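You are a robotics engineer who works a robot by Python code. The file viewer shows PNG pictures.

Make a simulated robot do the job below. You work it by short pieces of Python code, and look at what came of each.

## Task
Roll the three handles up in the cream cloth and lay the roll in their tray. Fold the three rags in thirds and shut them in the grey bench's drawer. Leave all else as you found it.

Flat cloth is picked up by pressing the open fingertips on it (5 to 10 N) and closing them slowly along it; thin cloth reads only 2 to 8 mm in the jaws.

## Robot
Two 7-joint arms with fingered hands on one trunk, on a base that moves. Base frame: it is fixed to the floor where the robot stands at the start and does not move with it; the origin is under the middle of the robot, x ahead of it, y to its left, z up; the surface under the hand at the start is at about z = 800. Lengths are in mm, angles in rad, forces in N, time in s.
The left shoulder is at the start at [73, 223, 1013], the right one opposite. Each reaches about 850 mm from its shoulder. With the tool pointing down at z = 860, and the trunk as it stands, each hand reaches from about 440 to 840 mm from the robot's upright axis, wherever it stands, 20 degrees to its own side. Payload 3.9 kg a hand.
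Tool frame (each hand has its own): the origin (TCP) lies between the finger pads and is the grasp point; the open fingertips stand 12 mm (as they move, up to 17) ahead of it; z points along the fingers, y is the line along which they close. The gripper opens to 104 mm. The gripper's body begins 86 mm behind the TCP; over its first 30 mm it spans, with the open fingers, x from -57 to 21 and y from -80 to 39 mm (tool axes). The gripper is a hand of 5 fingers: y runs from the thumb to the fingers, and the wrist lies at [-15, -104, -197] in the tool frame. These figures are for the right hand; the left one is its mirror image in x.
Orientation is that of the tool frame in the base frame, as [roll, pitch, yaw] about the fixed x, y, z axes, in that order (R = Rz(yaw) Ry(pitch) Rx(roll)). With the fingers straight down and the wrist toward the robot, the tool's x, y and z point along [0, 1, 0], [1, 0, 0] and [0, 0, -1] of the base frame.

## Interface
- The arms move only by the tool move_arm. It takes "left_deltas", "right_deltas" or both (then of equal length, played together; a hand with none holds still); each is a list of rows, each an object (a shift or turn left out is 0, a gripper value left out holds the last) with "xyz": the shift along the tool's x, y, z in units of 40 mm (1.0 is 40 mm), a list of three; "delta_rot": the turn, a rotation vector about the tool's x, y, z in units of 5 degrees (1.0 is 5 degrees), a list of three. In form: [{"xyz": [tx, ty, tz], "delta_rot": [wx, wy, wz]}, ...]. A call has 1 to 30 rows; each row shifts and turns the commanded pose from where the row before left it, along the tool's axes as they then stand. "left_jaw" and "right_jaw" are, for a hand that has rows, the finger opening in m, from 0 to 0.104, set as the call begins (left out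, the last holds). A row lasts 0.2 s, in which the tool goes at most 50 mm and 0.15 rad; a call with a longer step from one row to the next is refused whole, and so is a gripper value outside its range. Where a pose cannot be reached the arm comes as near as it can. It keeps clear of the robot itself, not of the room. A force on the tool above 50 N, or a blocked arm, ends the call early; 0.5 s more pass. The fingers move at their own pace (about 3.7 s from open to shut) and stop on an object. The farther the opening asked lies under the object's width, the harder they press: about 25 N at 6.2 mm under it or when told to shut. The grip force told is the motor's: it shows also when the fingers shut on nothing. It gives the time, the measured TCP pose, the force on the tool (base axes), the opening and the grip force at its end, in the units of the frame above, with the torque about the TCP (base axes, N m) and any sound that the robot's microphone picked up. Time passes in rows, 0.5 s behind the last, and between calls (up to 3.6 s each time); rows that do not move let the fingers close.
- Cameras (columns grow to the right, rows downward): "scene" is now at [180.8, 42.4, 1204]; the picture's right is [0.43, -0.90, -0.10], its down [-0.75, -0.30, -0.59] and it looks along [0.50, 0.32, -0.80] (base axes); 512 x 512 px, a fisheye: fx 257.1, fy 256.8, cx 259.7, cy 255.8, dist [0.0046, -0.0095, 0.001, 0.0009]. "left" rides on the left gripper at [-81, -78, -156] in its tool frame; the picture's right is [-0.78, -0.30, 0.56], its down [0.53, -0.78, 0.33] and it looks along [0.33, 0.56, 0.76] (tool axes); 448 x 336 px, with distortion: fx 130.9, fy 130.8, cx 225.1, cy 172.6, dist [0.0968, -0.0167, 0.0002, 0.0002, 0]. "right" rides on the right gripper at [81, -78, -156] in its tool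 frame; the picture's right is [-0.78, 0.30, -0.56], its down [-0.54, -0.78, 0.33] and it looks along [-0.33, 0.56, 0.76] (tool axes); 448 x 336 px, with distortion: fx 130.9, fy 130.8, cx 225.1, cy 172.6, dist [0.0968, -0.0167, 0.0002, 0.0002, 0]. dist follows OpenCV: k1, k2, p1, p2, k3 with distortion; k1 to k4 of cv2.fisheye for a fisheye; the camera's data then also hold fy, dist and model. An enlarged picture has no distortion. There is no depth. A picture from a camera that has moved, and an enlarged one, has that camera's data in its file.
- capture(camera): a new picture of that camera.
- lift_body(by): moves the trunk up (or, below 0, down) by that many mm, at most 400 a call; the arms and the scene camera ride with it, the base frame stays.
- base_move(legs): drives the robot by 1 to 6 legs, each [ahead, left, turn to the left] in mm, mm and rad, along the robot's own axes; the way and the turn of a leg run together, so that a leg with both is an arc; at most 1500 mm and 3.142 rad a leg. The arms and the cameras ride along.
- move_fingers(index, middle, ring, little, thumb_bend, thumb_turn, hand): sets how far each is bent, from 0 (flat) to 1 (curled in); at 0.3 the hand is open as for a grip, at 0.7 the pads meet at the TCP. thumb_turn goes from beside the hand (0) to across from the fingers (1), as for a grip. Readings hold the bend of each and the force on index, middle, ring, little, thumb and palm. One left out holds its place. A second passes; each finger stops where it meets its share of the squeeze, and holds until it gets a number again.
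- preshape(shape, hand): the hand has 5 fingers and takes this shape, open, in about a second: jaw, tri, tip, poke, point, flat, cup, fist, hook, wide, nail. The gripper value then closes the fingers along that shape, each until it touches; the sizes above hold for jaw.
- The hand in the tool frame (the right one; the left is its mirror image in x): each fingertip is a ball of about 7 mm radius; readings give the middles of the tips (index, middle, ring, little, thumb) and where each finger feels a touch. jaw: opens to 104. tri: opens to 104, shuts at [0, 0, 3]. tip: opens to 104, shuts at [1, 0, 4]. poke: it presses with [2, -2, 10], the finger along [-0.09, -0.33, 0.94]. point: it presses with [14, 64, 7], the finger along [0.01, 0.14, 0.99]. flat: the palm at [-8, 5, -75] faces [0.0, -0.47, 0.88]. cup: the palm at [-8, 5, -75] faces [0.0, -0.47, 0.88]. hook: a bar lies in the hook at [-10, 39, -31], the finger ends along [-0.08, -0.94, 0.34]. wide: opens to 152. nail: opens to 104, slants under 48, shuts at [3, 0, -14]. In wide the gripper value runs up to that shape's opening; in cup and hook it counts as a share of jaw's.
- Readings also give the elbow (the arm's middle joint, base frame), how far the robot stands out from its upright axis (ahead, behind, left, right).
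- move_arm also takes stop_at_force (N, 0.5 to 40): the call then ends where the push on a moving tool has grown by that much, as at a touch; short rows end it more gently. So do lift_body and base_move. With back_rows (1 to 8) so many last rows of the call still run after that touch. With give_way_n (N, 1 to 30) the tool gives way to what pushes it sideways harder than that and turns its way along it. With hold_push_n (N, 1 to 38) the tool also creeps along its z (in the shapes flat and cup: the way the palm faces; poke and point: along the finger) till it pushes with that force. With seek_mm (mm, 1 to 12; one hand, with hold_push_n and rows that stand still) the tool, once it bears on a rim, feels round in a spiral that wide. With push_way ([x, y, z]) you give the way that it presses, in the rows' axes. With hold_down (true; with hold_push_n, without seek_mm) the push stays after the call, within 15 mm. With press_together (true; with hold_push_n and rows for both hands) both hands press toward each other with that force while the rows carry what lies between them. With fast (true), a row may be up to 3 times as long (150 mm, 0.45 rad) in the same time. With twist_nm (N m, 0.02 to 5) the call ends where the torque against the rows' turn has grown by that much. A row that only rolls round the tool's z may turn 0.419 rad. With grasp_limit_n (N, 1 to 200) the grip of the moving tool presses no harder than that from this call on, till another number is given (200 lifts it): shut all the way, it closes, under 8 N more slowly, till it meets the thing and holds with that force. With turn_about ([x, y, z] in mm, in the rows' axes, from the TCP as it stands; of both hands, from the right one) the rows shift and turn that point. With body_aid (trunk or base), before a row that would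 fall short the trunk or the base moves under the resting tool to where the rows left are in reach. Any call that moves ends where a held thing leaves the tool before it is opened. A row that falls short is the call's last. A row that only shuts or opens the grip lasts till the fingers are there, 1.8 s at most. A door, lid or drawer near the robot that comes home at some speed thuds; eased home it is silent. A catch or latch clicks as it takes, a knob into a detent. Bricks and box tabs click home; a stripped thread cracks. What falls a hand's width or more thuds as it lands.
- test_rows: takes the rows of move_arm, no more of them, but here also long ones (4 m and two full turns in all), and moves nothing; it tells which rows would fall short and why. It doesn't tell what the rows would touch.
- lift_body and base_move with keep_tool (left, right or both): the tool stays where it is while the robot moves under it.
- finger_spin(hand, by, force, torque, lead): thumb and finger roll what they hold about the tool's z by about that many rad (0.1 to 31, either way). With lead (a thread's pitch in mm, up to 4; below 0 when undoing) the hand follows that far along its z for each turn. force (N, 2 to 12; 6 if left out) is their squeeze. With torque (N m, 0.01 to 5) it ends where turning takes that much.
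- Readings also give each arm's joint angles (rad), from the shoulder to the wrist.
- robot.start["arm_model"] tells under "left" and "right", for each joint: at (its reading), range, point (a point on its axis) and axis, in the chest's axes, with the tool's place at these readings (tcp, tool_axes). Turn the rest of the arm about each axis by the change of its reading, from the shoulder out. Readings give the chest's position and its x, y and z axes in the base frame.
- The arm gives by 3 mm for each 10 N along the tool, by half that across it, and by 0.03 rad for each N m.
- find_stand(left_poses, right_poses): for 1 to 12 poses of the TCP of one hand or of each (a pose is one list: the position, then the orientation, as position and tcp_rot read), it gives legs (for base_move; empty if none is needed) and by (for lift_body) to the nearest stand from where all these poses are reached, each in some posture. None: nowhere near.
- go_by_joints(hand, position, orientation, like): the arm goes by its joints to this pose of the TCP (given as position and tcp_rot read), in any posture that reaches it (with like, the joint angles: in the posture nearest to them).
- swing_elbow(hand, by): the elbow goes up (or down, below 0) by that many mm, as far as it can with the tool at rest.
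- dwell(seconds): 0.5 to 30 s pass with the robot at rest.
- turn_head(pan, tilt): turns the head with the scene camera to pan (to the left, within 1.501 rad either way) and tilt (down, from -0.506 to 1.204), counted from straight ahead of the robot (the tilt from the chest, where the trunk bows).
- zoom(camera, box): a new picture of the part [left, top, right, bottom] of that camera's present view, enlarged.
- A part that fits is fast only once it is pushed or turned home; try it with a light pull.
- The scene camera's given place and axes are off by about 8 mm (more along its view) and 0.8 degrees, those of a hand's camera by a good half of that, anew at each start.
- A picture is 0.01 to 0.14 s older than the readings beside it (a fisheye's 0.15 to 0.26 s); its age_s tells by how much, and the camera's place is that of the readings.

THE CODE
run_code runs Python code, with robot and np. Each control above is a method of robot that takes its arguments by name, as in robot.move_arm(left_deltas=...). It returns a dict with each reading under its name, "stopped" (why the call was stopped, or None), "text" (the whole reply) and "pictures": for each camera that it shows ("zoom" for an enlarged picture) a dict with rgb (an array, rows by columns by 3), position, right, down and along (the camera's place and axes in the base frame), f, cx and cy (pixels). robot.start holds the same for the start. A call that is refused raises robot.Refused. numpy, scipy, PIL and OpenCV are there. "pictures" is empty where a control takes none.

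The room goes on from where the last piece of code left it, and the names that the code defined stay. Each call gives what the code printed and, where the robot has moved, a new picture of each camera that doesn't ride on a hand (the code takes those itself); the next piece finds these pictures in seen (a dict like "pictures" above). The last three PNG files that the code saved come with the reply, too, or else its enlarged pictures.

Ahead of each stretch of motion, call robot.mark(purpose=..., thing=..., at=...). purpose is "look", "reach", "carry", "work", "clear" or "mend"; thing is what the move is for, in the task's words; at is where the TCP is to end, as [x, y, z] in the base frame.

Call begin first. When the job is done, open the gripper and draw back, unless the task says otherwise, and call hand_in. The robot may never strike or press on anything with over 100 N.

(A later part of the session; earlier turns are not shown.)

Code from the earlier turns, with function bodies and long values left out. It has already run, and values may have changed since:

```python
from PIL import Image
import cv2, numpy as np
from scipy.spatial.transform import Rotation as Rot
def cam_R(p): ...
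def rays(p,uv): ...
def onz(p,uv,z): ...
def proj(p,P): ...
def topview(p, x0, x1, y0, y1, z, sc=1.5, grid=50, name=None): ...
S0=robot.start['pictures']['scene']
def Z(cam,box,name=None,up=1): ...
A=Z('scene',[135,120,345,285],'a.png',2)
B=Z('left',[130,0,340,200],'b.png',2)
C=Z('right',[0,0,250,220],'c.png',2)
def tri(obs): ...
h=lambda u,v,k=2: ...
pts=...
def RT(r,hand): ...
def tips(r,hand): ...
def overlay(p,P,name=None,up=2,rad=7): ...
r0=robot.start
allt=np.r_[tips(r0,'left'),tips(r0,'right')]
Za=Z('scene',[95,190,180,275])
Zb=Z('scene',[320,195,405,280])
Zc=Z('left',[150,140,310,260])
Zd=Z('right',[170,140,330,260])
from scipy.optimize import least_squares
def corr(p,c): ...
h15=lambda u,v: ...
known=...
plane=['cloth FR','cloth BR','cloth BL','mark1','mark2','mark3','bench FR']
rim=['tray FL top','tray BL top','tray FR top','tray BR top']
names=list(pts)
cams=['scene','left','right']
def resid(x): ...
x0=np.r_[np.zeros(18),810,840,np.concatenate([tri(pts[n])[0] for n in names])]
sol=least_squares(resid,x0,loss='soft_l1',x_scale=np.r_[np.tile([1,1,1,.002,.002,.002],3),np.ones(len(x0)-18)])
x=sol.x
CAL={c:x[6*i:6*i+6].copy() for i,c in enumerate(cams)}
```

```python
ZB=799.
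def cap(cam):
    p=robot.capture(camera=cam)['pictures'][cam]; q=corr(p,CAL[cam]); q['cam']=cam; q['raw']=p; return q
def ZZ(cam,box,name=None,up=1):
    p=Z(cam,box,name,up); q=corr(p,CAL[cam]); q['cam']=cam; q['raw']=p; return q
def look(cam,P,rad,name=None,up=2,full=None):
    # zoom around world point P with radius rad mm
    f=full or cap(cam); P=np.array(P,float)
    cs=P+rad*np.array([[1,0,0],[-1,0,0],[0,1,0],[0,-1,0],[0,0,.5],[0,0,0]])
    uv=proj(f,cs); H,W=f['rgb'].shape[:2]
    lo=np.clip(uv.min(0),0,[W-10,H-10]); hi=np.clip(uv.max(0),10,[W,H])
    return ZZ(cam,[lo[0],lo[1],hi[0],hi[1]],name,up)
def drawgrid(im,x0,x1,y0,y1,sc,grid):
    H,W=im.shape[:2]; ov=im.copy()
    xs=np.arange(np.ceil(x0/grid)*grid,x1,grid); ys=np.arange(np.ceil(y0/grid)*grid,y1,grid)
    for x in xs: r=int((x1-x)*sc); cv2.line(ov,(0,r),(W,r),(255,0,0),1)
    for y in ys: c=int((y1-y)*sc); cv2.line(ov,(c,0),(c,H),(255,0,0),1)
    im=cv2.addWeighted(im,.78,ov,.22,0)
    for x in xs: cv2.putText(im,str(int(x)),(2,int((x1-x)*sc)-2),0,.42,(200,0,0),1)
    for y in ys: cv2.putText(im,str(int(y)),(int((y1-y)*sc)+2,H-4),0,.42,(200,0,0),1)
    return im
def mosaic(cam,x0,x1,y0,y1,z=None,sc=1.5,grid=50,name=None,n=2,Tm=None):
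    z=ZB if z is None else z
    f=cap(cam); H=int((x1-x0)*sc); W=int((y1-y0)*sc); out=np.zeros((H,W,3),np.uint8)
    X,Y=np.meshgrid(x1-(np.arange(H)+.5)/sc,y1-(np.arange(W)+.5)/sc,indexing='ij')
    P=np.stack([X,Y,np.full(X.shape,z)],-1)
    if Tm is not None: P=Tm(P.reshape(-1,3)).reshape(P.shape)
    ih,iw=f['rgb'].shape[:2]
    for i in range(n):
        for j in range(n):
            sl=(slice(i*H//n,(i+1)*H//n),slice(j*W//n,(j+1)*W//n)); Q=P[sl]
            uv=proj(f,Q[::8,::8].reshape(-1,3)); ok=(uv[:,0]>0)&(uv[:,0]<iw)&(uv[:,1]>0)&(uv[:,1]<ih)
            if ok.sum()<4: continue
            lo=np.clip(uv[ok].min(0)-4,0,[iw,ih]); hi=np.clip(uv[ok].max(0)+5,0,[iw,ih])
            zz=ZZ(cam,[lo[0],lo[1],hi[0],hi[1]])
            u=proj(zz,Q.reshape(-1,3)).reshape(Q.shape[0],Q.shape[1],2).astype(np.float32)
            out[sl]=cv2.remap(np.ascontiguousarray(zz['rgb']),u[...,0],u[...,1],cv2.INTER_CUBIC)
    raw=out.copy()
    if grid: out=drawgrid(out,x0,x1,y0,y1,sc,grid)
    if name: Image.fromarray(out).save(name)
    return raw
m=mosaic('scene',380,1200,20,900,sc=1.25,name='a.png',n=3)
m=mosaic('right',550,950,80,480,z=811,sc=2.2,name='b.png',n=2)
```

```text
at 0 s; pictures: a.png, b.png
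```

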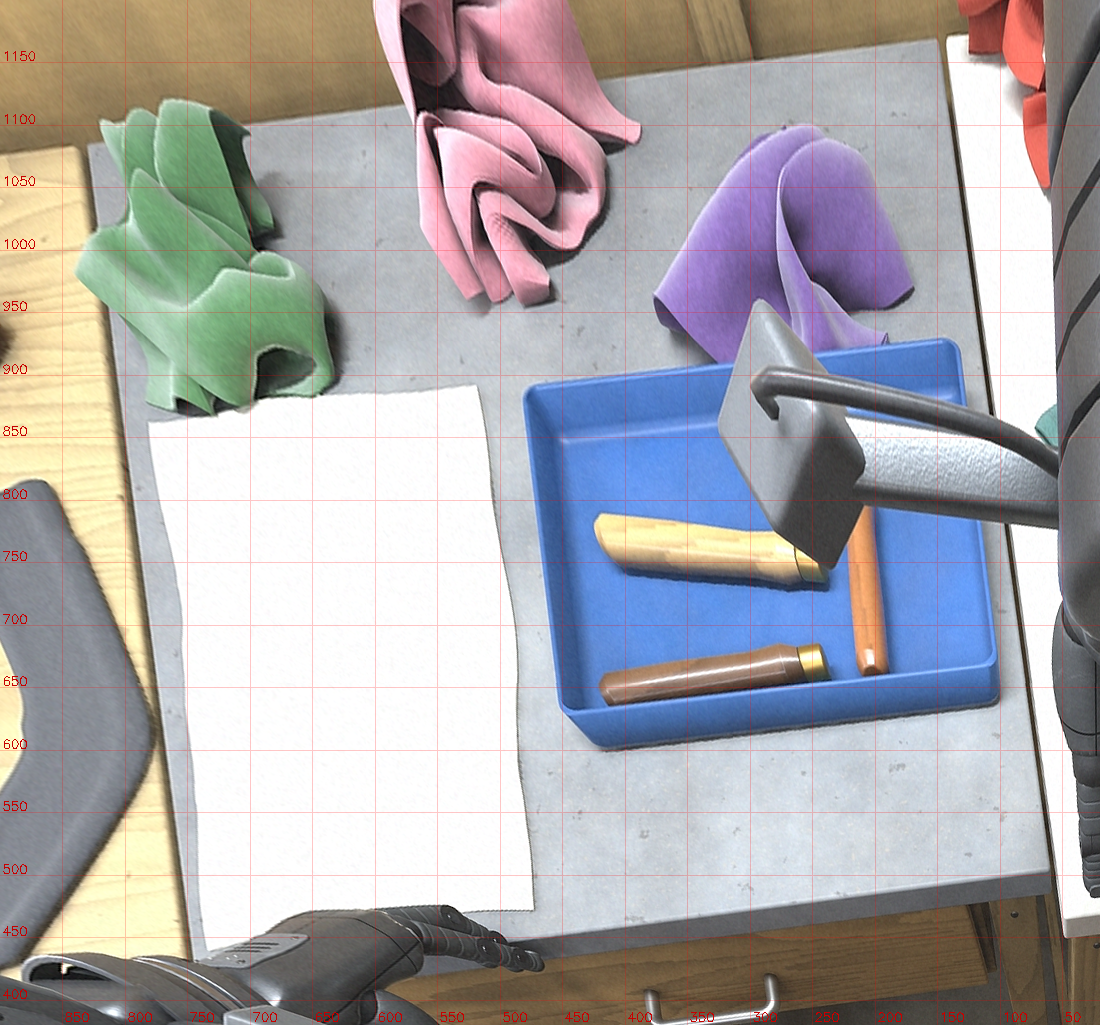

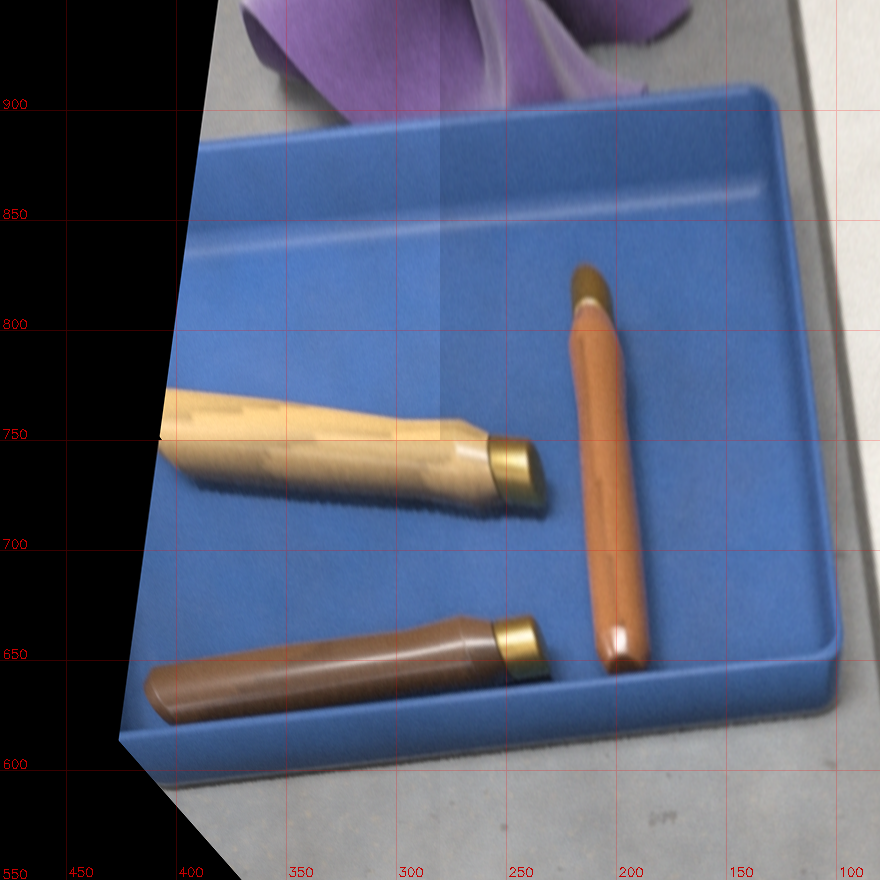

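```python
AM=robot.start['arm_model']
def fk(hand,q,full=False):
    m=AM[hand]; R=np.eye(3); t=np.zeros(3); pts_=[]; axs=[]
    for i in range(7):
        a=np.array(m['axis'][i]); a=a/np.linalg.norm(a); p=np.array(m['point'][i])
        pts_.append(R@p+t); axs.append(R@a)
        Ri=Rot.from_rotvec(a*(q[i]-m['at'][i])).as_matrix()
        t=R@(p-Ri@p)+t; R=R@Ri
    P=R@np.array(m['tcp'])+t; Rt=R@np.array(m['tool_axes']).T
    return (P,Rt,np.array(pts_),np.array(axs)) if full else (P,Rt)
def chest(r): return np.array(r['chest position']),np.array(r['chest axes']).T
cp,cR=chest(r0)
for hd in ['left','right']:
    P,Rt,J,ax=fk(hd,r0[hd+'_joint angles'],True)
    print(hd,cp+cR@P,r0[hd+'_position'],np.round(cR@Rt-RT(r0,hd),3).max())
    print(cp+J@cR.T)
    print('in tool',(J-P)@Rt, np.round(ax@Rt,2).tolist())
    P,Rt,J,ax=fk(hd,np.zeros(7),True); print(J,np.round(ax,2).tolist(),P)
TH=0.128; O=np.array([503,61,0.]); RB=Rot.from_euler('z',TH).as_matrix()
def W(p): return O+np.array(p,float)@RB.T
def Bf(p): return (np.array(p,float)-O)@RB
def down(yaw): return Rot.from_euler('xyz',[np.pi,0,np.pi/2+TH+yaw]).as_matrix()
def pose(p,R): return list(map(float,np.r_[W(p),Rot.from_matrix(R).as_euler('xyz')]))
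for nm,kw in [('green',dict(left_poses=[pose([520,620,810],down(0))])),('pink',dict(right_poses=[pose([560,350,810],down(0))])),('pink+near',dict(right_poses=[pose([560,350,810],down(0)),pose([50,450,810],down(0))],left_poses=[pose([520,620,810],down(0)),pose([50,620,810],down(0))]))]:
    print(nm,robot.find_stand(**kw)['text'])
print(onz(corr(S0,CAL['scene']),[(275,398),(200,445),(343,460)],200))
```

```text
left [371.9 482.9 799.5] [373.0, 484.5, 797.8] 0.002
[[  72.6  153.6 1012.7]
 [  72.6  223.1 1012.7]
 [  52.7  298.4  952.8]
 [  22.3  483.7  819.7]
 [ 104.5  500.6  871.9]
 [ 267.6  498.   996.9]
 [ 300.7  498.   953. ]]
in tool [[-329.6 -299.3 -212.7]
 [-260.1 -299.4 -212.7]
 [-184.8 -319.3 -152.9]
 [   0.5 -349.7  -19.8]
 [  17.5 -267.5  -72. ]
 [  14.9 -104.5 -197.2]
 [  14.9  -71.4 -153.4]] [[-1.0, 0.0, 0.0], [0.0, 0.95, 0.32], [-0.77, 0.2, -0.61], [-0.43, 0.55, 0.72], [0.01, -0.79, 0.61], [-1.0, -0.01, 0.01], [-0.0, -0.6, -0.8]]
[[  38.5  151.6    0.7]
 [  38.5  221.1    0.8]
 [  38.6  221.3  -97.4]
 [  58.9  221.8 -326.7]
 [  39.   222.  -423.5]
 [  39.2  222.3 -629.1]
 [  39.3  222.4 -684.1]] [[0.0, -1.0, -0.0], [1.0, 0.0, 0.0], [-0.0, -0.0, 1.0], [0.0, -1.0, -0.0], [-0.0, -0.0, 1.0], [0.0, -1.0, -0.0], [-0.0, -0.0, 1.0]] [   4.3  207.8 -849.6]
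right [478.2  25.7 901. ] [479.3, 27.6, 899.9] 0.001
[[  72.6 -153.5 1012.7]
 [  72.6 -223.  1012.7]
 [ 166.2 -249.  1027.9]
 [ 389.3 -290.3 1066.6]
 [ 397.6 -192.6 1079.4]
 [ 373.7   10.7 1098.2]
 [ 406.9   10.7 1054.3]]
in tool [[-179.4 -405.5 -111.8]
 [-248.9 -405.4 -111.8]
 [-274.8 -311.9 -127.1]
 [-316.   -88.8 -165.8]
 [-218.3  -80.5 -178.6]
 [ -15.  -104.5 -197.3]
 [ -15.   -71.3 -153.3]] [[-1.0, 0.0, -0.0], [-0.0, 0.16, 0.99], [-0.26, 0.95, -0.16], [-0.11, -0.19, -0.98], [0.99, -0.12, -0.09], [-0.04, -0.8, 0.6], [-0.0, 0.6, 0.8]]
[[  38.6 -155.5    0.1]
 [  38.6 -225.    -0.1]
 [  38.8 -224.9  -98.4]
 [  59.1 -224.4 -327.6]
 [  39.2 -224.2 -424.4]
 [  39.5 -223.7 -630. ]
 [  39.6 -223.6 -685.1]] [[0.0, -1.0, -0.0], [-1.0, -0.0, -0.0], [0.0, 0.0, -1.0], [0.0, -1.0, -0.0], [0.0, 0.0, -1.0], [0.0, -1.0, -0.0], [0.0, 0.0, -1.0]] [   4.6 -208.3 -850.5]
green legs: [[300.0, 375.0, 0.0]]
by: 0.0
pink legs: [[375.0, 375.0, 0.0], [0.0, 0.0, 0.262]]
by: 0.0
pink+near legs: None
by: None
[[ 241.4   93.3  200. ]
 [ -54.4  261.6  200. ]
 [ 102.7 -236.8  200. ]]
at 0 s; pictures: scene
```

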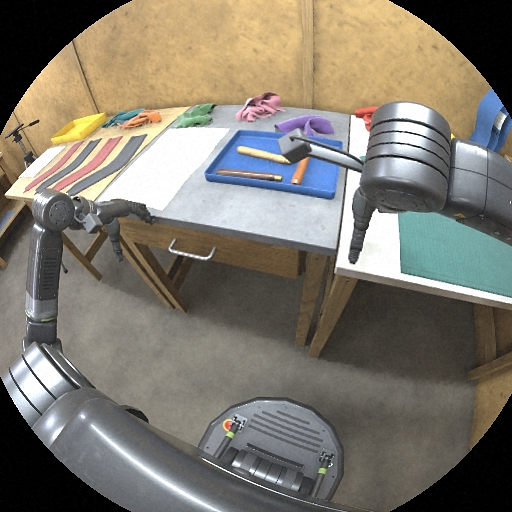

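```python
r=r0
def upd(x,show=True):
    global r
    r={**r,**x}
    if show: brief()
    return x
def brief():
    print('t',r['t'],'stopped',r['stopped'],'base',Bf([*r['robot x, y, heading'][:2],0])[:2],round(r['robot x, y, heading'][2]-TH,3))
    for hd in ['left','right']:
        R=RB.T@RT(r,hd)
        print(' ',hd,Bf(r[hd+'_position']),'y',np.round(R[:,1],2).tolist(),'z',np.round(R[:,2],2).tolist(),'F',np.array(r[hd+'_contact_force'])@RB,'w',r[hd+'_gripper_width'],'g',r[hd+'_gripper_force'],'ff',r[hd+'_finger forces'],'elbow',Bf(r[hd+'_elbow']),'q',np.round(r[hd+'_joint angles'],2).tolist())
def leg_to(u,v,hdg=0.):
    x,y,th=r['robot x, y, heading']; T=W([u,v,0]); d=Rot.from_euler('z',-th).as_matrix()[:2,:2]@(T[:2]-[x,y]); a=TH+hdg-th
    if abs(a)>1e-4:
        V=np.array([[np.sin(a),-(1-np.cos(a))],[1-np.cos(a),np.sin(a)]])/a; d=np.linalg.solve(V,d)
    return [float(d[0]),float(d[1]),float(a)]
robot.mark(purpose='reach',thing='the handles in their tray',at=W([150,495,1050]).tolist())
x=upd(robot.lift_body(by=150)); print(x['text'])
x=upd(robot.base_move(legs=[leg_to(-330,470)]))
x=upd(robot.turn_head(pan=0.0,tilt=0.8)); print(x['text'])
```

```text
t 2.4 stopped None base [-506.2    5.2] -0.128
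  left [-75.3 436.8 946.8] y [0.99, -0.13, 0.0] z [-0.0, -0.0, -1.0] F [ 0.2  0.1 -0.1] w 103.7 g 0.0 ff [0.1, 0.0, 0.0, 0.0, 0.0, 0.0] elbow [-435.9  490.7  988. ] q [-0.12, 0.93, 0.6, 2.02, 1.05, -1.5, 0.04]
  right [ -28.4  -30.1 1048.8] y [0.99, -0.13, -0.0] z [-0.0, -0.0, -1.0] F [ 0.4 -0.3 -0.1] w 103.7 g 0.0 ff [0.0, 0.1, 0.0, 0.1, 0.0, 0.0] elbow [-212.4 -326.6 1248. ] q [1.83, 0.26, -1.6, 1.78, -2.0, 1.52, -1.62]
t: 2.4
left_position: [372.6, 484.6, 946.8]
left_tcp_rot: [-3.142, 0.004, 1.571]
left_contact_force: [0.2, 0.1, -0.1]
left_ft_torque: [-0.01, 0.03, -0.01]
left_gripper_width: 103.7
left_gripper_force: 0.0
left_shape: jaw
left_bend: [0.3, 0.3, 0.3, 0.3, 0.3, 0.97]
left_finger forces: [0.1, 0.0, 0.0, 0.0, 0.0, 0.0]
left_fingertips: [[-5.4, 59.0, 3.3], [11.7, 59.5, 3.8], [28.1, 59.9, 0.6], [42.7, 56.8, -19.2], [-0.4, -59.0, 2.1]]
left_joint angles: [-0.115, 0.927, 0.604, 2.018, 1.051, -1.504, 0.038]
left_elbow: [8.0, 492.0, 988.0]
right_position: [478.7, 27.5, 1048.8]
right_tcp_rot: [-3.14, 0.005, 1.571]
right_contact_force: [0.4, -0.3, -0.1]
right_ft_torque: [0.04, 0.04, 0.03]
right_gripper_width: 103.7
right_gripper_force: 0.0
right_shape: jaw
right_bend: [0.3, 0.3, 0.3, 0.3, 0.3, 0.97]
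right_finger forces: [0.0, 0.1, 0.0, 0.1, 0.0, 0.0]
right_fingertips: [[5.5, 57.1, 2.4], [-11.1, 58.8, 4.0], [-27.6, 59.5, -0.4], [-41.8, 56.7, -18.9], [-0.1, -58.8, 2.0]]
right_joint angles: [1.834, 0.265, -1.602, 1.775, -1.997, 1.52, -1.616]
right_elbow: [334.0, -290.0, 1248.0]
trunk travel left (down, up): [-292.0, 99.0]
robot x, y, heading: [0.3, 1.5, 0.0]
stands out: [560.0, 370.0, 570.0, 340.0]
chest position: [-18.3, 2.4, 1177.1]
chest axes: [[0.9993, -0.0001, -0.0381], [0.0, 1.0, -0.0021], [0.0381, 0.0021, 0.9993]]
head pan, tilt: [0.454, 0.737]
t 6.1 stopped None base [-328.7  468.7] 0.0
  left [ 42.8 956.2 947.7] y [1.0, 0.0, -0.0] z [-0.0, -0.0, -1.0] F [ 0.1 -0.   0.1] w 103.7 g 0.0 ff [0.1, 0.0, 0.0, 0.1, 0.0, 0.0] elbow [-320.7  962.8  989. ] q [-0.11, 0.93, 0.6, 2.02, 1.05, -1.5, 0.04]
  right [ 149.4  499.6 1049.8] y [1.0, 0.0, -0.0] z [-0.0, -0.01, -1.0] F [ 0.   0.1 -0.5] w 103.7 g 0.1 ff [0.0, 0.0, 0.0, 0.0, 0.1, 0.0] elbow [   5.3  181.8 1248. ] q [1.84, 0.26, -1.6, 1.77, -2.0, 1.52, -1.62]
t 7.4 stopped None base [-328.6  468.8] 0.0
  left [ 42.6 955.6 948.1] y [1.0, 0.0, -0.0] z [-0.0, -0.0, -1.0] F [ 0.3 -0.   0. ] w 103.7 g 0.0 ff [0.0, 0.1, 0.0, 0.1, 0.0, 0.0] elbow [-320.7  962.8  989. ] q [-0.11, 0.93, 0.6, 2.02, 1.05, -1.51, 0.04]
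  right [ 149.3  498.9 1050. ] y [1.0, 0.0, -0.0] z [-0.0, -0.01, -1.0] F [ 0.   0.2 -0.7] w 103.7 g 0.1 ff [0.1, 0.1, 0.0, 0.0, 0.0, 0.0] elbow [   5.3  181.8 1248. ] q [1.84, 0.26, -1.6, 1.77, -2.0, 1.52, -1.62]
t: 7.4
left_position: [423.3, 1014.2, 948.1]
left_tcp_rot: [3.142, 0.003, 1.7]
left_contact_force: [0.3, 0.0, 0.0]
left_ft_torque: [0.0, 0.04, -0.01]
left_gripper_width: 103.7
left_gripper_force: 0.0
left_shape: jaw
left_bend: [0.3, 0.3, 0.3, 0.3, 0.3, 0.97]
left_finger forces: [0.0, 0.1, 0.0, 0.1, 0.0, 0.0]
left_fingertips: [[-5.4, 59.0, 3.3], [11.7, 59.5, 3.8], [28.1, 59.9, 0.6], [42.7, 56.8, -19.2], [-0.4, -59.0, 2.1]]
left_joint angles: [-0.113, 0.929, 0.604, 2.016, 1.052, -1.506, 0.038]
left_elbow: [62.0, 975.0, 989.0]
right_position: [587.4, 574.9, 1050.0]
right_tcp_rot: [3.142, 0.005, 1.7]
right_contact_force: [0.0, 0.2, -0.7]
right_ft_torque: [-0.01, -0.05, -0.01]
right_gripper_width: 103.7
right_gripper_force: 0.1
right_shape: jaw
right_bend: [0.3, 0.3, 0.3, 0.3, 0.3, 0.97]
right_finger forces: [0.1, 0.1, 0.0, 0.0, 0.0, 0.0]
right_fingertips: [[5.5, 57.1, 2.4], [-11.1, 58.8, 4.0], [-27.6, 59.5, -0.4], [-41.8, 56.7, -18.9], [-0.1, -58.8, 2.0]]
right_joint angles: [1.836, 0.264, -1.6, 1.773, -1.995, 1.522, -1.616]
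right_elbow: [485.0, 242.0, 1248.0]
trunk travel left (down, up): [-292.0, 100.0]
robot x, y, heading: [117.2, 484.0, 0.128]
stands out: [560.0, 370.0, 570.0, 340.0]
chest position: [97.4, 485.6, 1177.2]
chest axes: [[0.991, 0.1283, -0.0378], [-0.1285, 0.9917, -0.002], [0.0373, 0.0068, 0.9993]]
head pan, tilt: [0.0, 0.799]
at 7 s; pictures: scene
```

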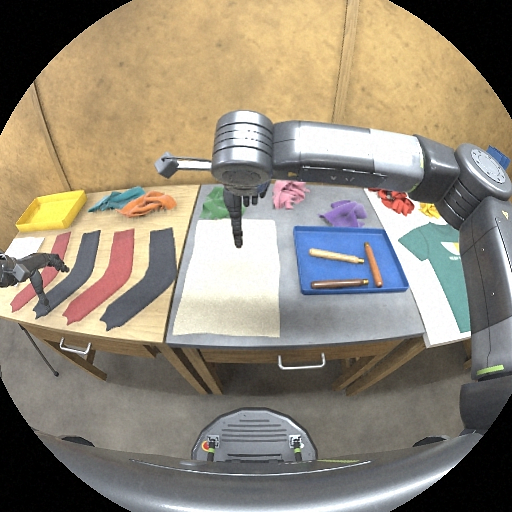

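```python
def toB(p):
    q=dict(p); q['position']=Bf(p['position'])
    for k in ('right','down','along'): q[k]=np.array(p[k])@RB
    return q
def cap(cam):
    p=robot.capture(camera=cam)['pictures'][cam]; q=toB(corr(p,CAL[cam])); q['cam']=cam; q['raw']=p; return q
def ZZ(cam,box,name=None,up=1):
    p=Z(cam,box,name,up); q=toB(corr(p,CAL[cam])); q['cam']=cam; q['raw']=p; return q
def tipsB(hand,rr=None): return Bf(tips(rr or r,hand))
def PB(hand): return Bf(r[hand+'_position']),RB.T@RT(r,hand)
f=cap('scene'); print(f['position'])
m=mosaic('scene',-80,720,-40,760,sc=1.4,name='a.png',n=3)
m=mosaic('scene',120,420,0,380,z=813,sc=3,name='b.png',n=2)
z1=ZZ('scene',[195,170,280,255]); overlay(z1,tipsB('right'),'c.png')
```

```text
[-223.1  468.9 1371. ]
at 7 s; pictures: a.png, b.png, c.png
```

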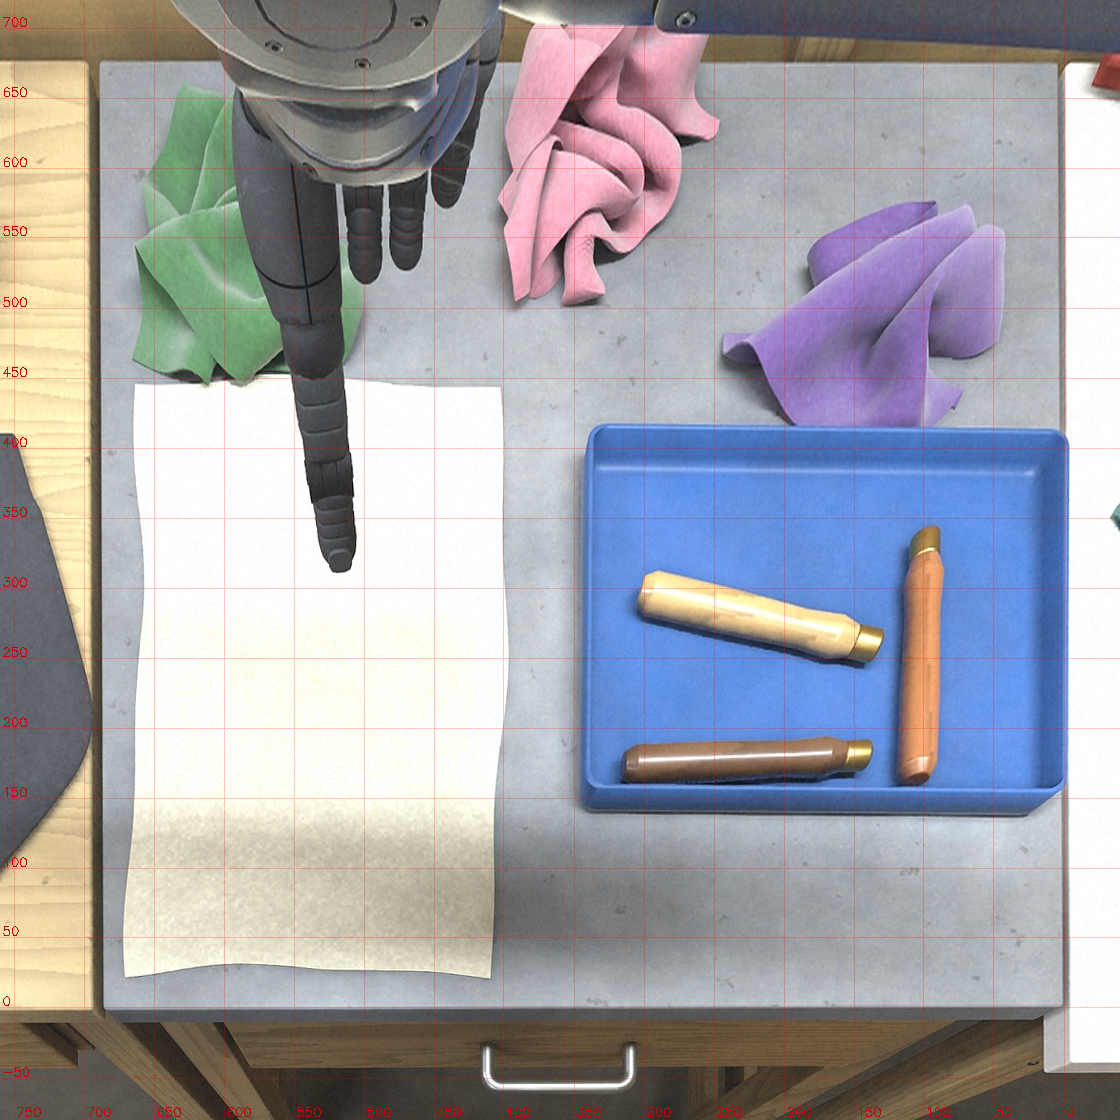

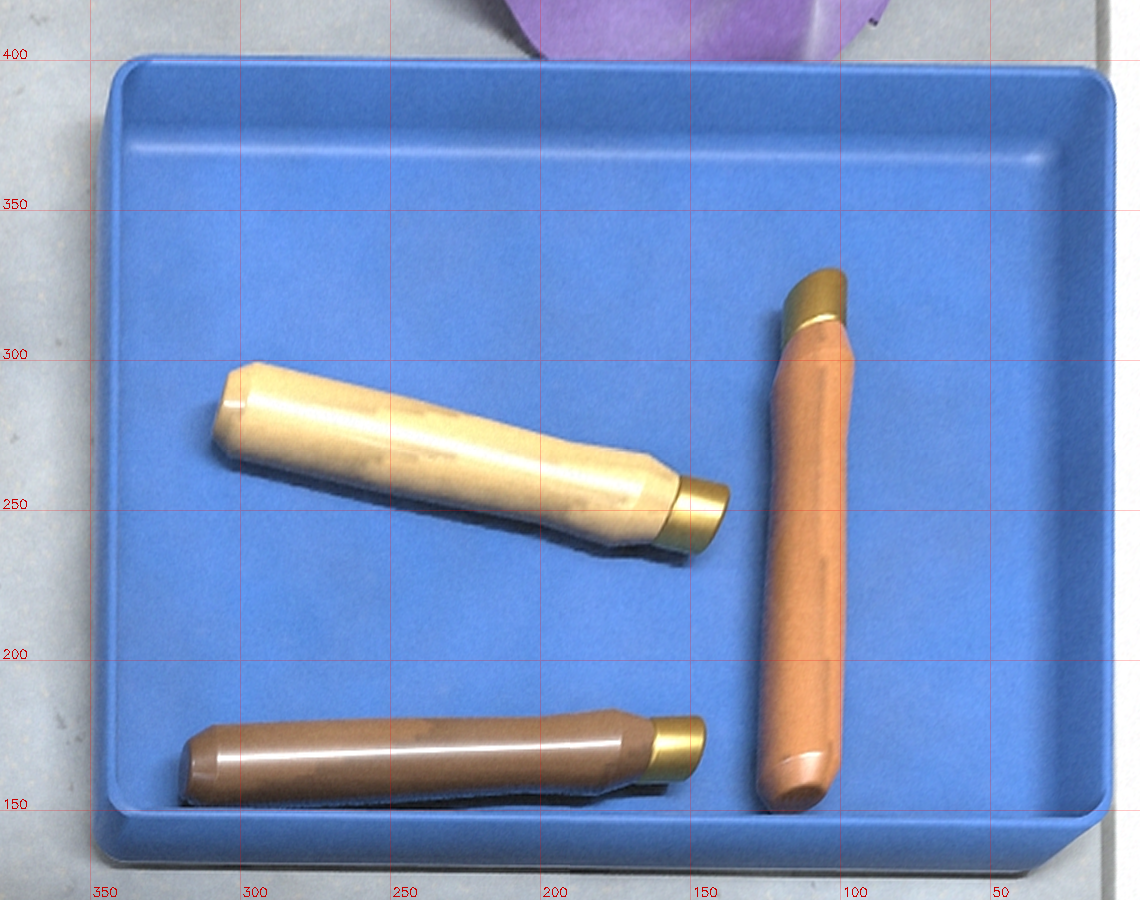

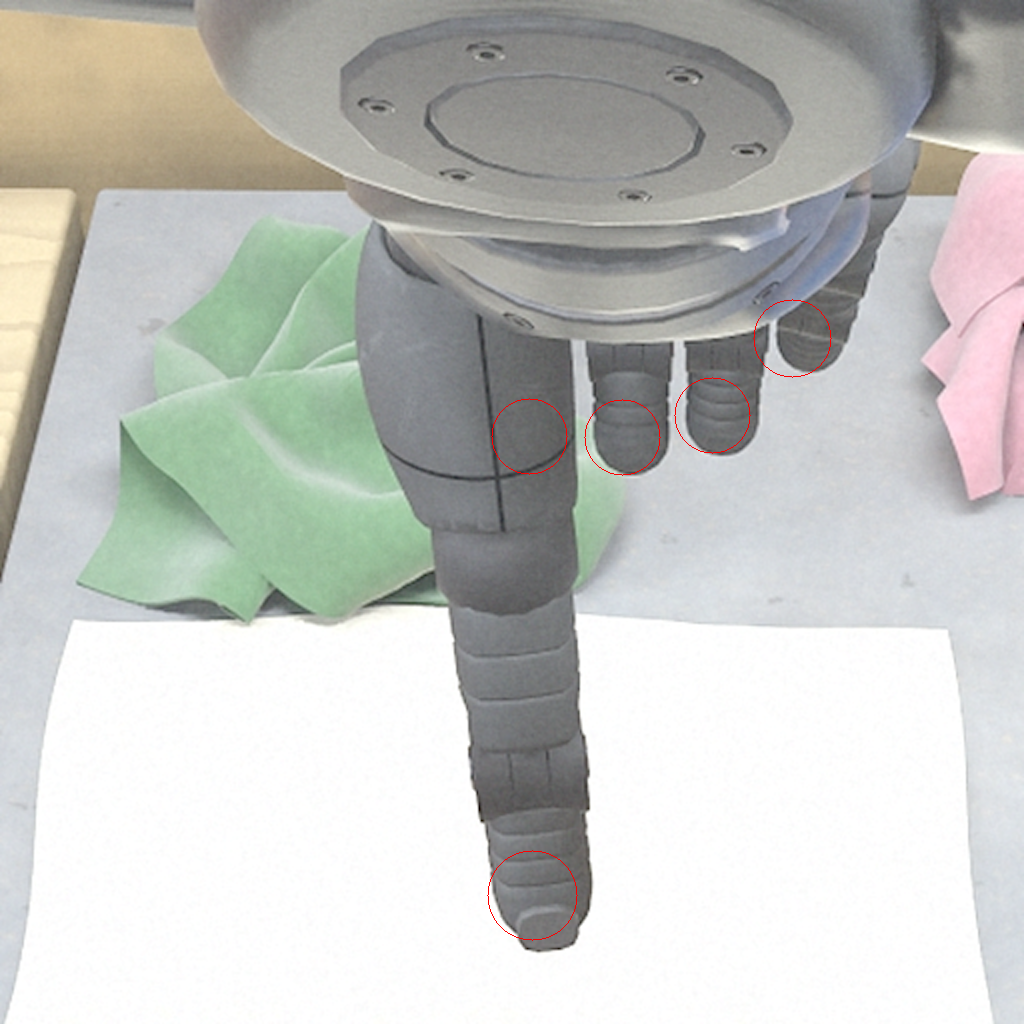

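```python
from scipy.ndimage import uniform_filter1d
from scipy.spatial.transform import Slerp
R0=Rot.from_euler('xyz',[np.pi,0,np.pi/2]).as_matrix()
def D(yaw=0,pitch=0,roll=0):
    # bench frame, degrees. pitch>0: fingers point forward (wrist lower); roll about the pinch line
    return Rot.from_euler('z',yaw,degrees=True).as_matrix()@Rot.from_euler('y',-pitch,degrees=True).as_matrix()@Rot.from_euler('x',roll,degrees=True).as_matrix()@R0
def plan(wp,speed=42,wmax=0.135,smooth=2.0,start=None):
    # wp: {hand:[(P,R),...]}; speed: mm per row, scalar or per segment
    hands=list(wp); n=len(wp[hands[0]]); sp=np.broadcast_to(speed,(n,)); Ps={}; Rs={}; L=np.full(n,1e-3)
    for hd in hands:
        p,R=(start or {}).get(hd) or PB(hd); P=[np.array(p,float)]; Q=[R]
        for a,b in wp[hd]:
            P.append(P[-1] if a is None else np.array(a,float)); Q.append(Q[-1] if b is None else b)
        Ps[hd]=np.array(P); Rs[hd]=Rot.from_matrix(np.array(Q))
        L=np.maximum(L,np.maximum(np.linalg.norm(np.diff(Ps[hd],axis=0),axis=1)/sp,(Rs[hd][:-1].inv()*Rs[hd][1:]).magnitude()/wmax))
    T=np.r_[0,np.cumsum(L)]; N=int(np.ceil(T[-1]+smooth-1e-6)); K=40
    T=T*(N-smooth)/T[-1]
    tt=np.clip(np.arange(N*K+1)/K-smooth/2,0,T[-1]); out={}
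    w=int(smooth*K)//2*2+1
    for hd in hands:
        P=np.stack([np.interp(tt,T,Ps[hd][:,i]) for i in range(3)],1)
        q=Slerp(T,Rs[hd])(tt).as_quat()
        for i in range(1,len(q)):
            if q[i]@q[i-1]<0: q[i]=-q[i]
        if smooth>0: P=uniform_filter1d(P,w,axis=0,mode='nearest'); q=uniform_filter1d(q,w,axis=0,mode='nearest')
        out[hd]=(P[::K],Rot.from_quat(q[::K]))
    return out
def torows(P,R):
    rows=[]
    for i in range(len(P)-1):
        rows.append({'xyz':(R[i].inv().apply(P[i+1]-P[i])/40).round(5).tolist(),'delta_rot':(np.degrees((R[i].inv()*R[i+1]).as_rotvec())/5).round(5).tolist()})
    return rows
LOG=[]
def test(wp,**kw):
    pl=plan(wp,**kw); rows={hd+'_deltas':torows(*pl[hd]) for hd in pl}
    n=len(next(iter(rows.values())))
    if n>30:
        idx=np.unique(np.linspace(0,n,31).round().astype(int)); rows={hd+'_deltas':torows(pl[hd][0][idx],pl[hd][1][idx]) for hd in pl}
    t=robot.test_rows(**rows); print(n,'rows:',t['text']); return t
def go(wp,jaw=None,speed=42,wmax=0.135,smooth=2.0,still=0,show=True,start=None,**kw):
    pl=plan(wp,speed,wmax,smooth,start); rows={hd:torows(*pl[hd])+[{'xyz':[0,0,0]}]*still for hd in pl}
    n=len(next(iter(rows.values()))); k=int(np.ceil(n/30)); m=int(np.ceil(n/k))
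    for i in range(0,n,m):
        a={hd+'_deltas':rows[hd][i:i+m] for hd in rows}
        if jaw is not None:
            for hd in rows:
                j=jaw.get(hd) if isinstance(jaw,dict) else jaw
                if j is not None: a[hd+'_jaw']=j/1000
        x=robot.move_arm(**a,**kw); upd(x,False); LOG.append({k_:v for k_,v in x.items() if k_!='pictures'})
        if x['stopped']: break
    if show: brief(); extra(x)
    return x
def extra(x):
    base=set(r0.keys())
    for k_,v in x.items():
        if k_ not in base: print('   +',k_,v)
    for ln in x['text'].split('\n'):
        if ': ' not in ln or not any(ln.startswith(b) for b in base): print('   >',ln)
def grip(jaw,n=1,show=True,**kw):
    a={}
    for hd,j in jaw.items(): a[hd+'_deltas']=[{'xyz':[0,0,0]}]*n; a[hd+'_jaw']=j/1000
    x=robot.move_arm(**a,**kw); upd(x,False); LOG.append({k_:v for k_,v in x.items() if k_!='pictures'})
    if show: brief(); extra(x)
    return x
def mark(purpose,thing,at): robot.mark(purpose=purpose,thing=thing,at=W(at).round(1).tolist())
wp={'right':[([264,225,930],D(-12)),([264,225,875],None)]}
test(wp,speed=[42,25])
test({'right':[([264,225,930],D(-12)),([264,225,822],None),([264,225,880],None),([193,538,880],D(0)),([193,538,822],None),([193,538,900],None),([240,113,900],D(88)),([240,113,822],None),([240,113,880],None),([153,538,880],D(0))]})
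```

```text
12 rows: every row is in reach
right fingertips at the last pose, as now bent (base frame): [[794.0, 318.0, 873.0], [793.0, 301.0, 872.0], [792.0, 284.0, 875.0], [789.0, 270.0, 894.0], [677.0, 322.0, 873.0]]
51 rows: right hand would fall short: row 18, 19, 20, 21, 22, 23, 24, 25, 26 (row 18: joint 7 at its end (1 is at the shoulder); short by 57.0 mm and 0.209 rad; another posture of the arm reaches the last pose; with body_aid the robot looks for a place from which the rows are in reach)
right fingertips at the last pose, as now bent (base frame): [[642.0, 627.0, 878.0], [645.0, 610.0, 877.0], [648.0, 593.0, 881.0], [648.0, 578.0, 900.0], [527.0, 606.0, 879.0]]
at 7 s; pictures: scene
```

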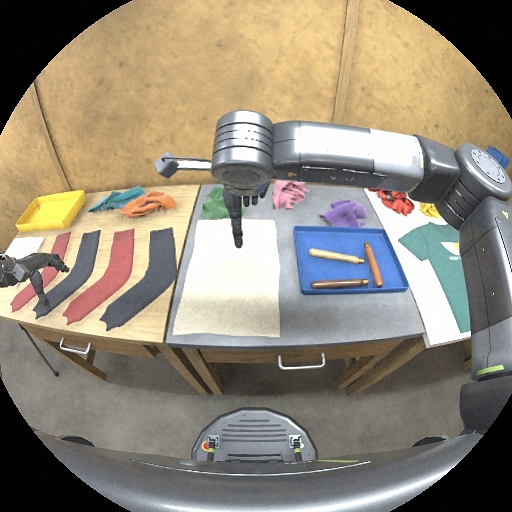

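```python
def chestB():
    cp,cR=chest(r); U,_,Vt=np.linalg.svd(cR); return Bf(cp),RB.T@U@Vt
def fkB(hand,q,ch=None):
    cp,cR=ch or chestB(); P,R,J,ax=fk(hand,q,True); return cp+cR@P,cR@R,cp+J@cR.T,ax@cR.T
LIM={hd:np.array(AM[hd]['range']) for hd in AM}
def ik(hand,P,R,q0,ch=None,elb=None,it=60,lim=True,pull=0.0):
    q=np.array(q0,float); lo,hi=LIM[hand].T; ch=ch or chestB()
    for _ in range(it):
        p,Rr,J,ax=fkB(hand,q,ch)
        e=np.r_[(np.array(P)-p)/200,Rot.from_matrix(R@Rr.T).as_rotvec()]
        Jm=np.vstack([np.cross(ax,p-J).T/200,ax.T])
        Ji=Jm.T@np.linalg.inv(Jm@Jm.T+1e-3*np.eye(6)); dq=Ji@e
        if elb is not None:
            je=np.r_[np.cross(ax[:3],J[3]-J[:3])[:,2],np.zeros(4)]; nv=np.linalg.svd(Jm)[2][-1]
            g=je@nv; dq+=nv*np.clip((elb-J[3,2])*g/(g*g+400),-.2,.2)
        q+=dq*min(1,.4/max(np.abs(dq).max(),1e-9))
        if lim: q=np.clip(q,lo,hi)
        if np.abs(dq).max()<2e-4: break
    p,Rr,J,ax=fkB(hand,q,ch)
    return q,np.linalg.norm(P-p),Rot.from_matrix(R@Rr.T).magnitude(),J
qs=[0.8,0.5,-0.5,1.2,-1.5,1.0,0]
for nm,P,R in [('yellow',[264,225,822],D(-12)),('orange+88',[240,113,822],D(88)),('orange-92',[240,113,822],D(-92)),('place',[150,538,822],D(0)),('corner',[45,430,815],D(10)),('flat',[200,538,860],D(0,28)),('y45',[300,400,815],D(45)),('y90',[300,400,815],D(90)),('y-45',[300,400,815],D(-45)),('pitch-40',[200,430,840],D(0,-40))]:
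    for e in [1000,1100,1200]:
        q,ep,er,J=ik('right',P,R,[0.8,0.5,-0.5,1.2,-2,1.0,-1.5],elb=e,lim=False)
        print(nm,e,np.round(q,2).tolist(),round(ep,1),round(er,2),J[3])
```

```text
yellow 1000 [0.87, 0.62, -0.9, 1.47, -2.66, 1.24, -2.25] 0.0 0.0 [ -96.8   70.3 1000. ]
yellow 1100 [1.31, 0.74, -1.61, 1.47, -2.4, 1.02, -1.9] 0.0 0.0 [ -64.2   43.3 1100. ]
yellow 1200 [1.74, 0.59, -2.32, 1.47, -2.21, 0.72, -1.55] 0.0 0.0 [ -29.5   78.  1200. ]
orange+88 1000 [1.2, 0.38, 0.15, 0.27, -2.53, 1.7, -5.08] 0.0 0.0 [ -22.9  125.2 1072.9]
orange+88 1100 [1.34, 0.39, -1.21, -0.01, -1.23, 1.58, -5.16] 0.0 0.0 [  -7.9  142.5 1100. ]
orange+88 1200 [1.34, 0.39, 0.17, -0.01, -2.61, 1.58, -5.16] 0.1 0.0 [ -13.2  119.7 1116.1]
orange-92 1000 [0.94, 0.42, -0.72, 1.08, -2.98, 1.89, -1.32] 0.0 0.0 [ -59.9  127.5 1000. ]
orange-92 1100 [1.34, 0.57, -1.61, 1.08, -2.22, 1.67, -0.96] 0.0 0.0 [ -32.9   88.1 1100. ]
orange-92 1200 [1.74, 0.38, -2.52, 1.08, -1.53, 1.26, -0.83] 0.0 0.0 [  -1.   137.9 1200. ]
place 1000 [1.03, 0.11, -1.37, 1.56, -2.78, 1.53, -1.8] 0.0 0.0 [ -32.9  230.9 1000. ]
place 1100 [1.39, 0.11, -1.81, 1.56, -2.46, 1.33, -1.46] 0.0 0.0 [   9.6  233.2 1100. ]
place 1200 [1.72, -0.05, -2.22, 1.56, -2.2, 1.05, -1.17] 0.0 0.0 [  16.3  281.5 1200. ]
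corner 1000 [0.95, 0.55, -1.48, 2.14, -2.81, 1.52, -1.78] 0.0 0.0 [ -78.3   95.2 1000. ]
corner 1100 [1.37, 0.5, -1.93, 2.14, -2.68, 1.36, -1.41] 0.0 0.0 [ -21.8  109.  1100. ]
corner 1200 [1.72, 0.29, -2.31, 2.14, -2.6, 1.16, -1.03] 0.0 0.0 [   8.1  167.8 1200. ]
flat 1000 [1.04, 0.13, -1.52, 1.61, -3.27, 1.47, -1.6] 0.0 0.0 [ -33.3  224.3 1000. ]
flat 1100 [1.4, 0.07, -1.95, 1.61, -2.96, 1.46, -1.21] 0.0 0.0 [   9.9  242.7 1100. ]
flat 1200 [1.73, -0.14, -2.35, 1.61, -2.65, 1.32, -0.8] 0.0 0.0 [  12.3  309.4 1200. ]
y45 1000 [0.99, 0.22, -0.79, 0.99, -2.19, 1.05, -3.5] 0.0 0.0 [ -38.6  189.5 1000. ]
y45 1100 [1.37, 0.35, -1.69, 0.99, -1.52, 0.64, -3.34] 0.0 0.0 [  -4.2  154.  1100. ]
y45 1200 [1.73, 0.1, -2.66, 0.99, 0.05, 0.31, -4.11] 0.0 0.0 [  17.2  223.9 1200. ]
y90 1000 [1.35, 0.02, -1.89, 0.2, -0.61, 1.25, -4.73] 32.0 0.06 [   6.4  259.6 1087.1]
y90 1100 [1.35, 0.02, -1.54, 0.2, -0.97, 1.25, -4.73] 13.2 0.02 [   8.1  261.1 1093.6]
y90 1200 [1.26, -0.05, -0.01, 0.2, -2.53, 1.38, -4.72] 21.3 0.06 [   4.7  265.3 1082.2]
y-45 1000 [0.99, -0.1, -0.75, 0.85, -3.23, 1.55, -1.76] 0.0 0.0 [ -36.4  295.4 1000. ]
y-45 1100 [1.38, 0.03, -1.76, 0.85, -2.27, 1.38, -1.34] 0.0 0.0 [   9.8  258.8 1100. ]
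y-45 1200 [1.74, -0.38, -3.09, 0.85, -0.9, 0.79, -1.33] 0.0 0.0 [  -6.3  372.2 1197.6]
pitch-40 1000 [0.99, -0.24, -0.17, 0.83, -3.13, 1.85, -2.85] 0.0 0.0 [ -39.4  329.  1007.9]
pitch-40 1100 [1.37, 0.11, -1.5, 0.83, -1.74, 1.49, -2.42] 0.0 0.0 [   9.5  231.2 1100. ]
pitch-40 1200 [1.73, -0.05, -2.5, 0.83, -0.72, 1.08, -2.57] 0.0 0.0 [  16.7  277.9 1200. ]
at 7 s; pictures: none, as the robot has not moved
```

```python
def gojoints(hand,P,R,like):
    x=robot.go_by_joints(hand=hand,position=W(P).tolist(),orientation=Rot.from_matrix(RB@R).as_euler('xyz').tolist(),like=[float(a) for a in like]); upd(x); extra(x); return x
q,ep,er,J=ik('right',[264,225,945],D(-12),[1.2,0.72,-1.4,1.5,0.7,-1.1,1.15],elb=1090); print(np.round(q,2).tolist(),ep,er)
mark('reach','yellow handle',[264,225,822])
gojoints('right',[264,225,945],D(-12),q)
go({'right':[([264,225,865],D(-12))]},jaw=54,speed=14)
m=mosaic('right',120,400,40,380,z=814,sc=2.5,name='b.png',n=1)
```

```text
[1.23, 0.74, -1.11, 1.59, 0.76, -1.39, 0.97] 2.0936154625787083e-06 5.287989339484221e-09
t 12.7 stopped None base [-328.6  468.8] 0.0
  left [ 42.7 955.4 948.3] y [1.0, 0.0, -0.0] z [-0.0, -0.0, -1.0] F [ 0.1 -0.1  0. ] w 103.7 g 0.1 ff [0.0, 0.0, 0.1, 0.1, 0.0, 0.1] elbow [-320.7  962.8  989. ] q [-0.11, 0.93, 0.61, 2.01, 1.05, -1.5, 0.04]
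  right [264.  224.9 944.9] y [0.98, -0.21, -0.0] z [-0.0, 0.0, -1.0] F [ 0.2 -0.3 -0.6] w 103.7 g 0.1 ff [0.1, 0.0, 0.1, 0.0, 0.1, 0.0] elbow [ -70.2   42.3 1082. ] q [1.19, 0.73, -1.06, 1.6, 0.74, -1.41, 0.95]
t 14.7 stopped None base [-328.6  468.8] 0.0
  left [ 42.6 955.3 948.3] y [1.0, 0.0, -0.0] z [-0.0, -0.0, -1.0] F [0.2 0.1 0. ] w 103.7 g 0.1 ff [0.0, 0.0, 0.1, 0.0, 0.0, 0.0] elbow [-320.7  962.8  988. ] q [-0.11, 0.93, 0.61, 2.01, 1.05, -1.51, 0.04]
  right [264.5 225.4 865.6] y [0.98, -0.21, -0.0] z [-0.0, 0.0, -1.0] F [ 0.2  0.1 -0.7] w 53.4 g 0.2 ff [0.0, 0.0, 0.0, 0.1, 0.0, 0.1] elbow [ -80.7   46.7 1052. ] q [1.08, 0.72, -1.12, 1.54, 0.65, -1.26, 1.0]
   + right joints allow a turn about the tool's z of [1.92, -1.92]
   > right joints allow a turn about the tool's z of: [1.92, -1.92]
at 15 s; pictures: scene, b.png
```

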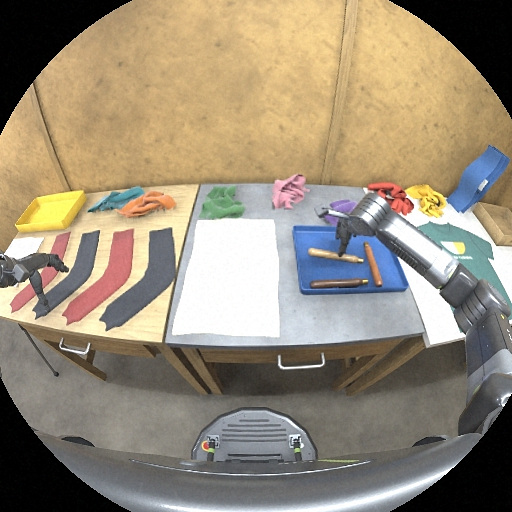

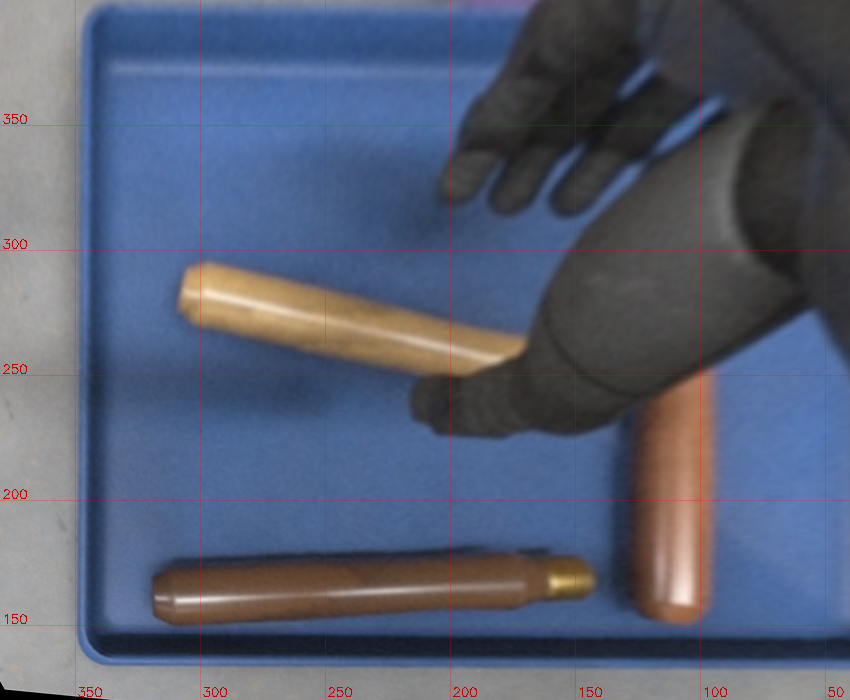

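```python
print(r['right_fingertips'])
x=go({'right':[([264,225,822],D(-12))]},speed=12)
x=grip({'right':16},grasp_limit_n=12)
print(r['right_fingertips'])
z1=look('right',[264,225,815],90,'a.png')
f=cap('scene')
z2=look('scene',[540,580,820],120,'b.png',full=f)
z3=look('scene',[570,330,830],120,'c.png',full=f)
```

```text
[[6.4, 33.2, 3.6], [-10.8, 34.0, 4.6], [-27.5, 35.2, 0.3], [-41.5, 35.7, -12.3], [0.5, -33.7, 3.3]]
t 16.4 stopped None base [-328.6  468.8] 0.0
  left [ 42.6 955.4 948.2] y [1.0, 0.0, -0.0] z [-0.0, -0.0, -1.0] F [-0.  -0.1  0.2] w 103.7 g 0.1 ff [0.0, 0.1, 0.0, 0.1, 0.0, 0.0] elbow [-320.7  962.8  988. ] q [-0.11, 0.93, 0.61, 2.01, 1.05, -1.51, 0.04]
  right [264.  224.8 821.8] y [0.98, -0.21, 0.01] z [0.01, -0.0, -1.0] F [-0.  -0.2 -0.2] w 53.4 g 0.1 ff [0.0, 0.0, 0.0, 0.0, 0.0, 0.0] elbow [ -87.    52.5 1033. ] q [1.0, 0.7, -1.13, 1.48, 0.58, -1.17, 1.02]
   + right joints allow a turn about the tool's z of [1.745, -1.745]
   > right joints allow a turn about the tool's z of: [1.745, -1.745]
t 18.2 stopped None base [-328.6  468.8] 0.0
  left [ 42.6 955.4 948.2] y [1.0, 0.0, -0.0] z [-0.0, -0.0, -1.0] F [ 0.2 -0.2  0. ] w 103.7 g 0.0 ff [0.0, 0.0, 0.0, 0.0, 0.1, 0.0] elbow [-320.7  962.8  988. ] q [-0.11, 0.93, 0.61, 2.01, 1.05, -1.5, 0.04]
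  right [264.1 225.1 822.4] y [0.98, -0.21, 0.01] z [0.01, -0.0, -1.0] F [ 0.2 -0.2  0.7] w 20.8 g 11.8 ff [5.7, 2.5, 1.8, 0.0, 9.6, 0.0] elbow [ -87.    52.5 1033. ] q [1.0, 0.7, -1.13, 1.48, 0.58, -1.17, 1.02]
   + left_mean force [0.09, 0.01, 0.04]
   + right_mean force [0.07, -0.22, 0.18]
   + right_touch [[6.0, 13.3, 5.5], [-10.8, 11.9, 4.7], [-26.8, 9.5, 0.7], None, [-0.1, -12.3, 3.0]]
   + right joints allow a turn about the tool's z of [1.745, -1.745]
   > left_mean force: [0.09, 0.01, 0.04]
   > right_mean force: [0.07, -0.22, 0.18]
   > right_touch: [[6.0, 13.3, 5.5], [-10.8, 11.9, 4.7], [-26.8, 9.5, 0.7], -, [-0.1, -12.3, 3.0]]
   > right joints allow a turn about the tool's z of: [1.745, -1.745]
[[6.2, 17.1, 3.5], [-11.0, 16.7, 4.4], [-28.1, 14.3, -0.5], [-42.9, 14.0, -11.7], [0.7, -17.8, 2.1]]
at 18 s; pictures: scene, a.png, b.png, c.png
```

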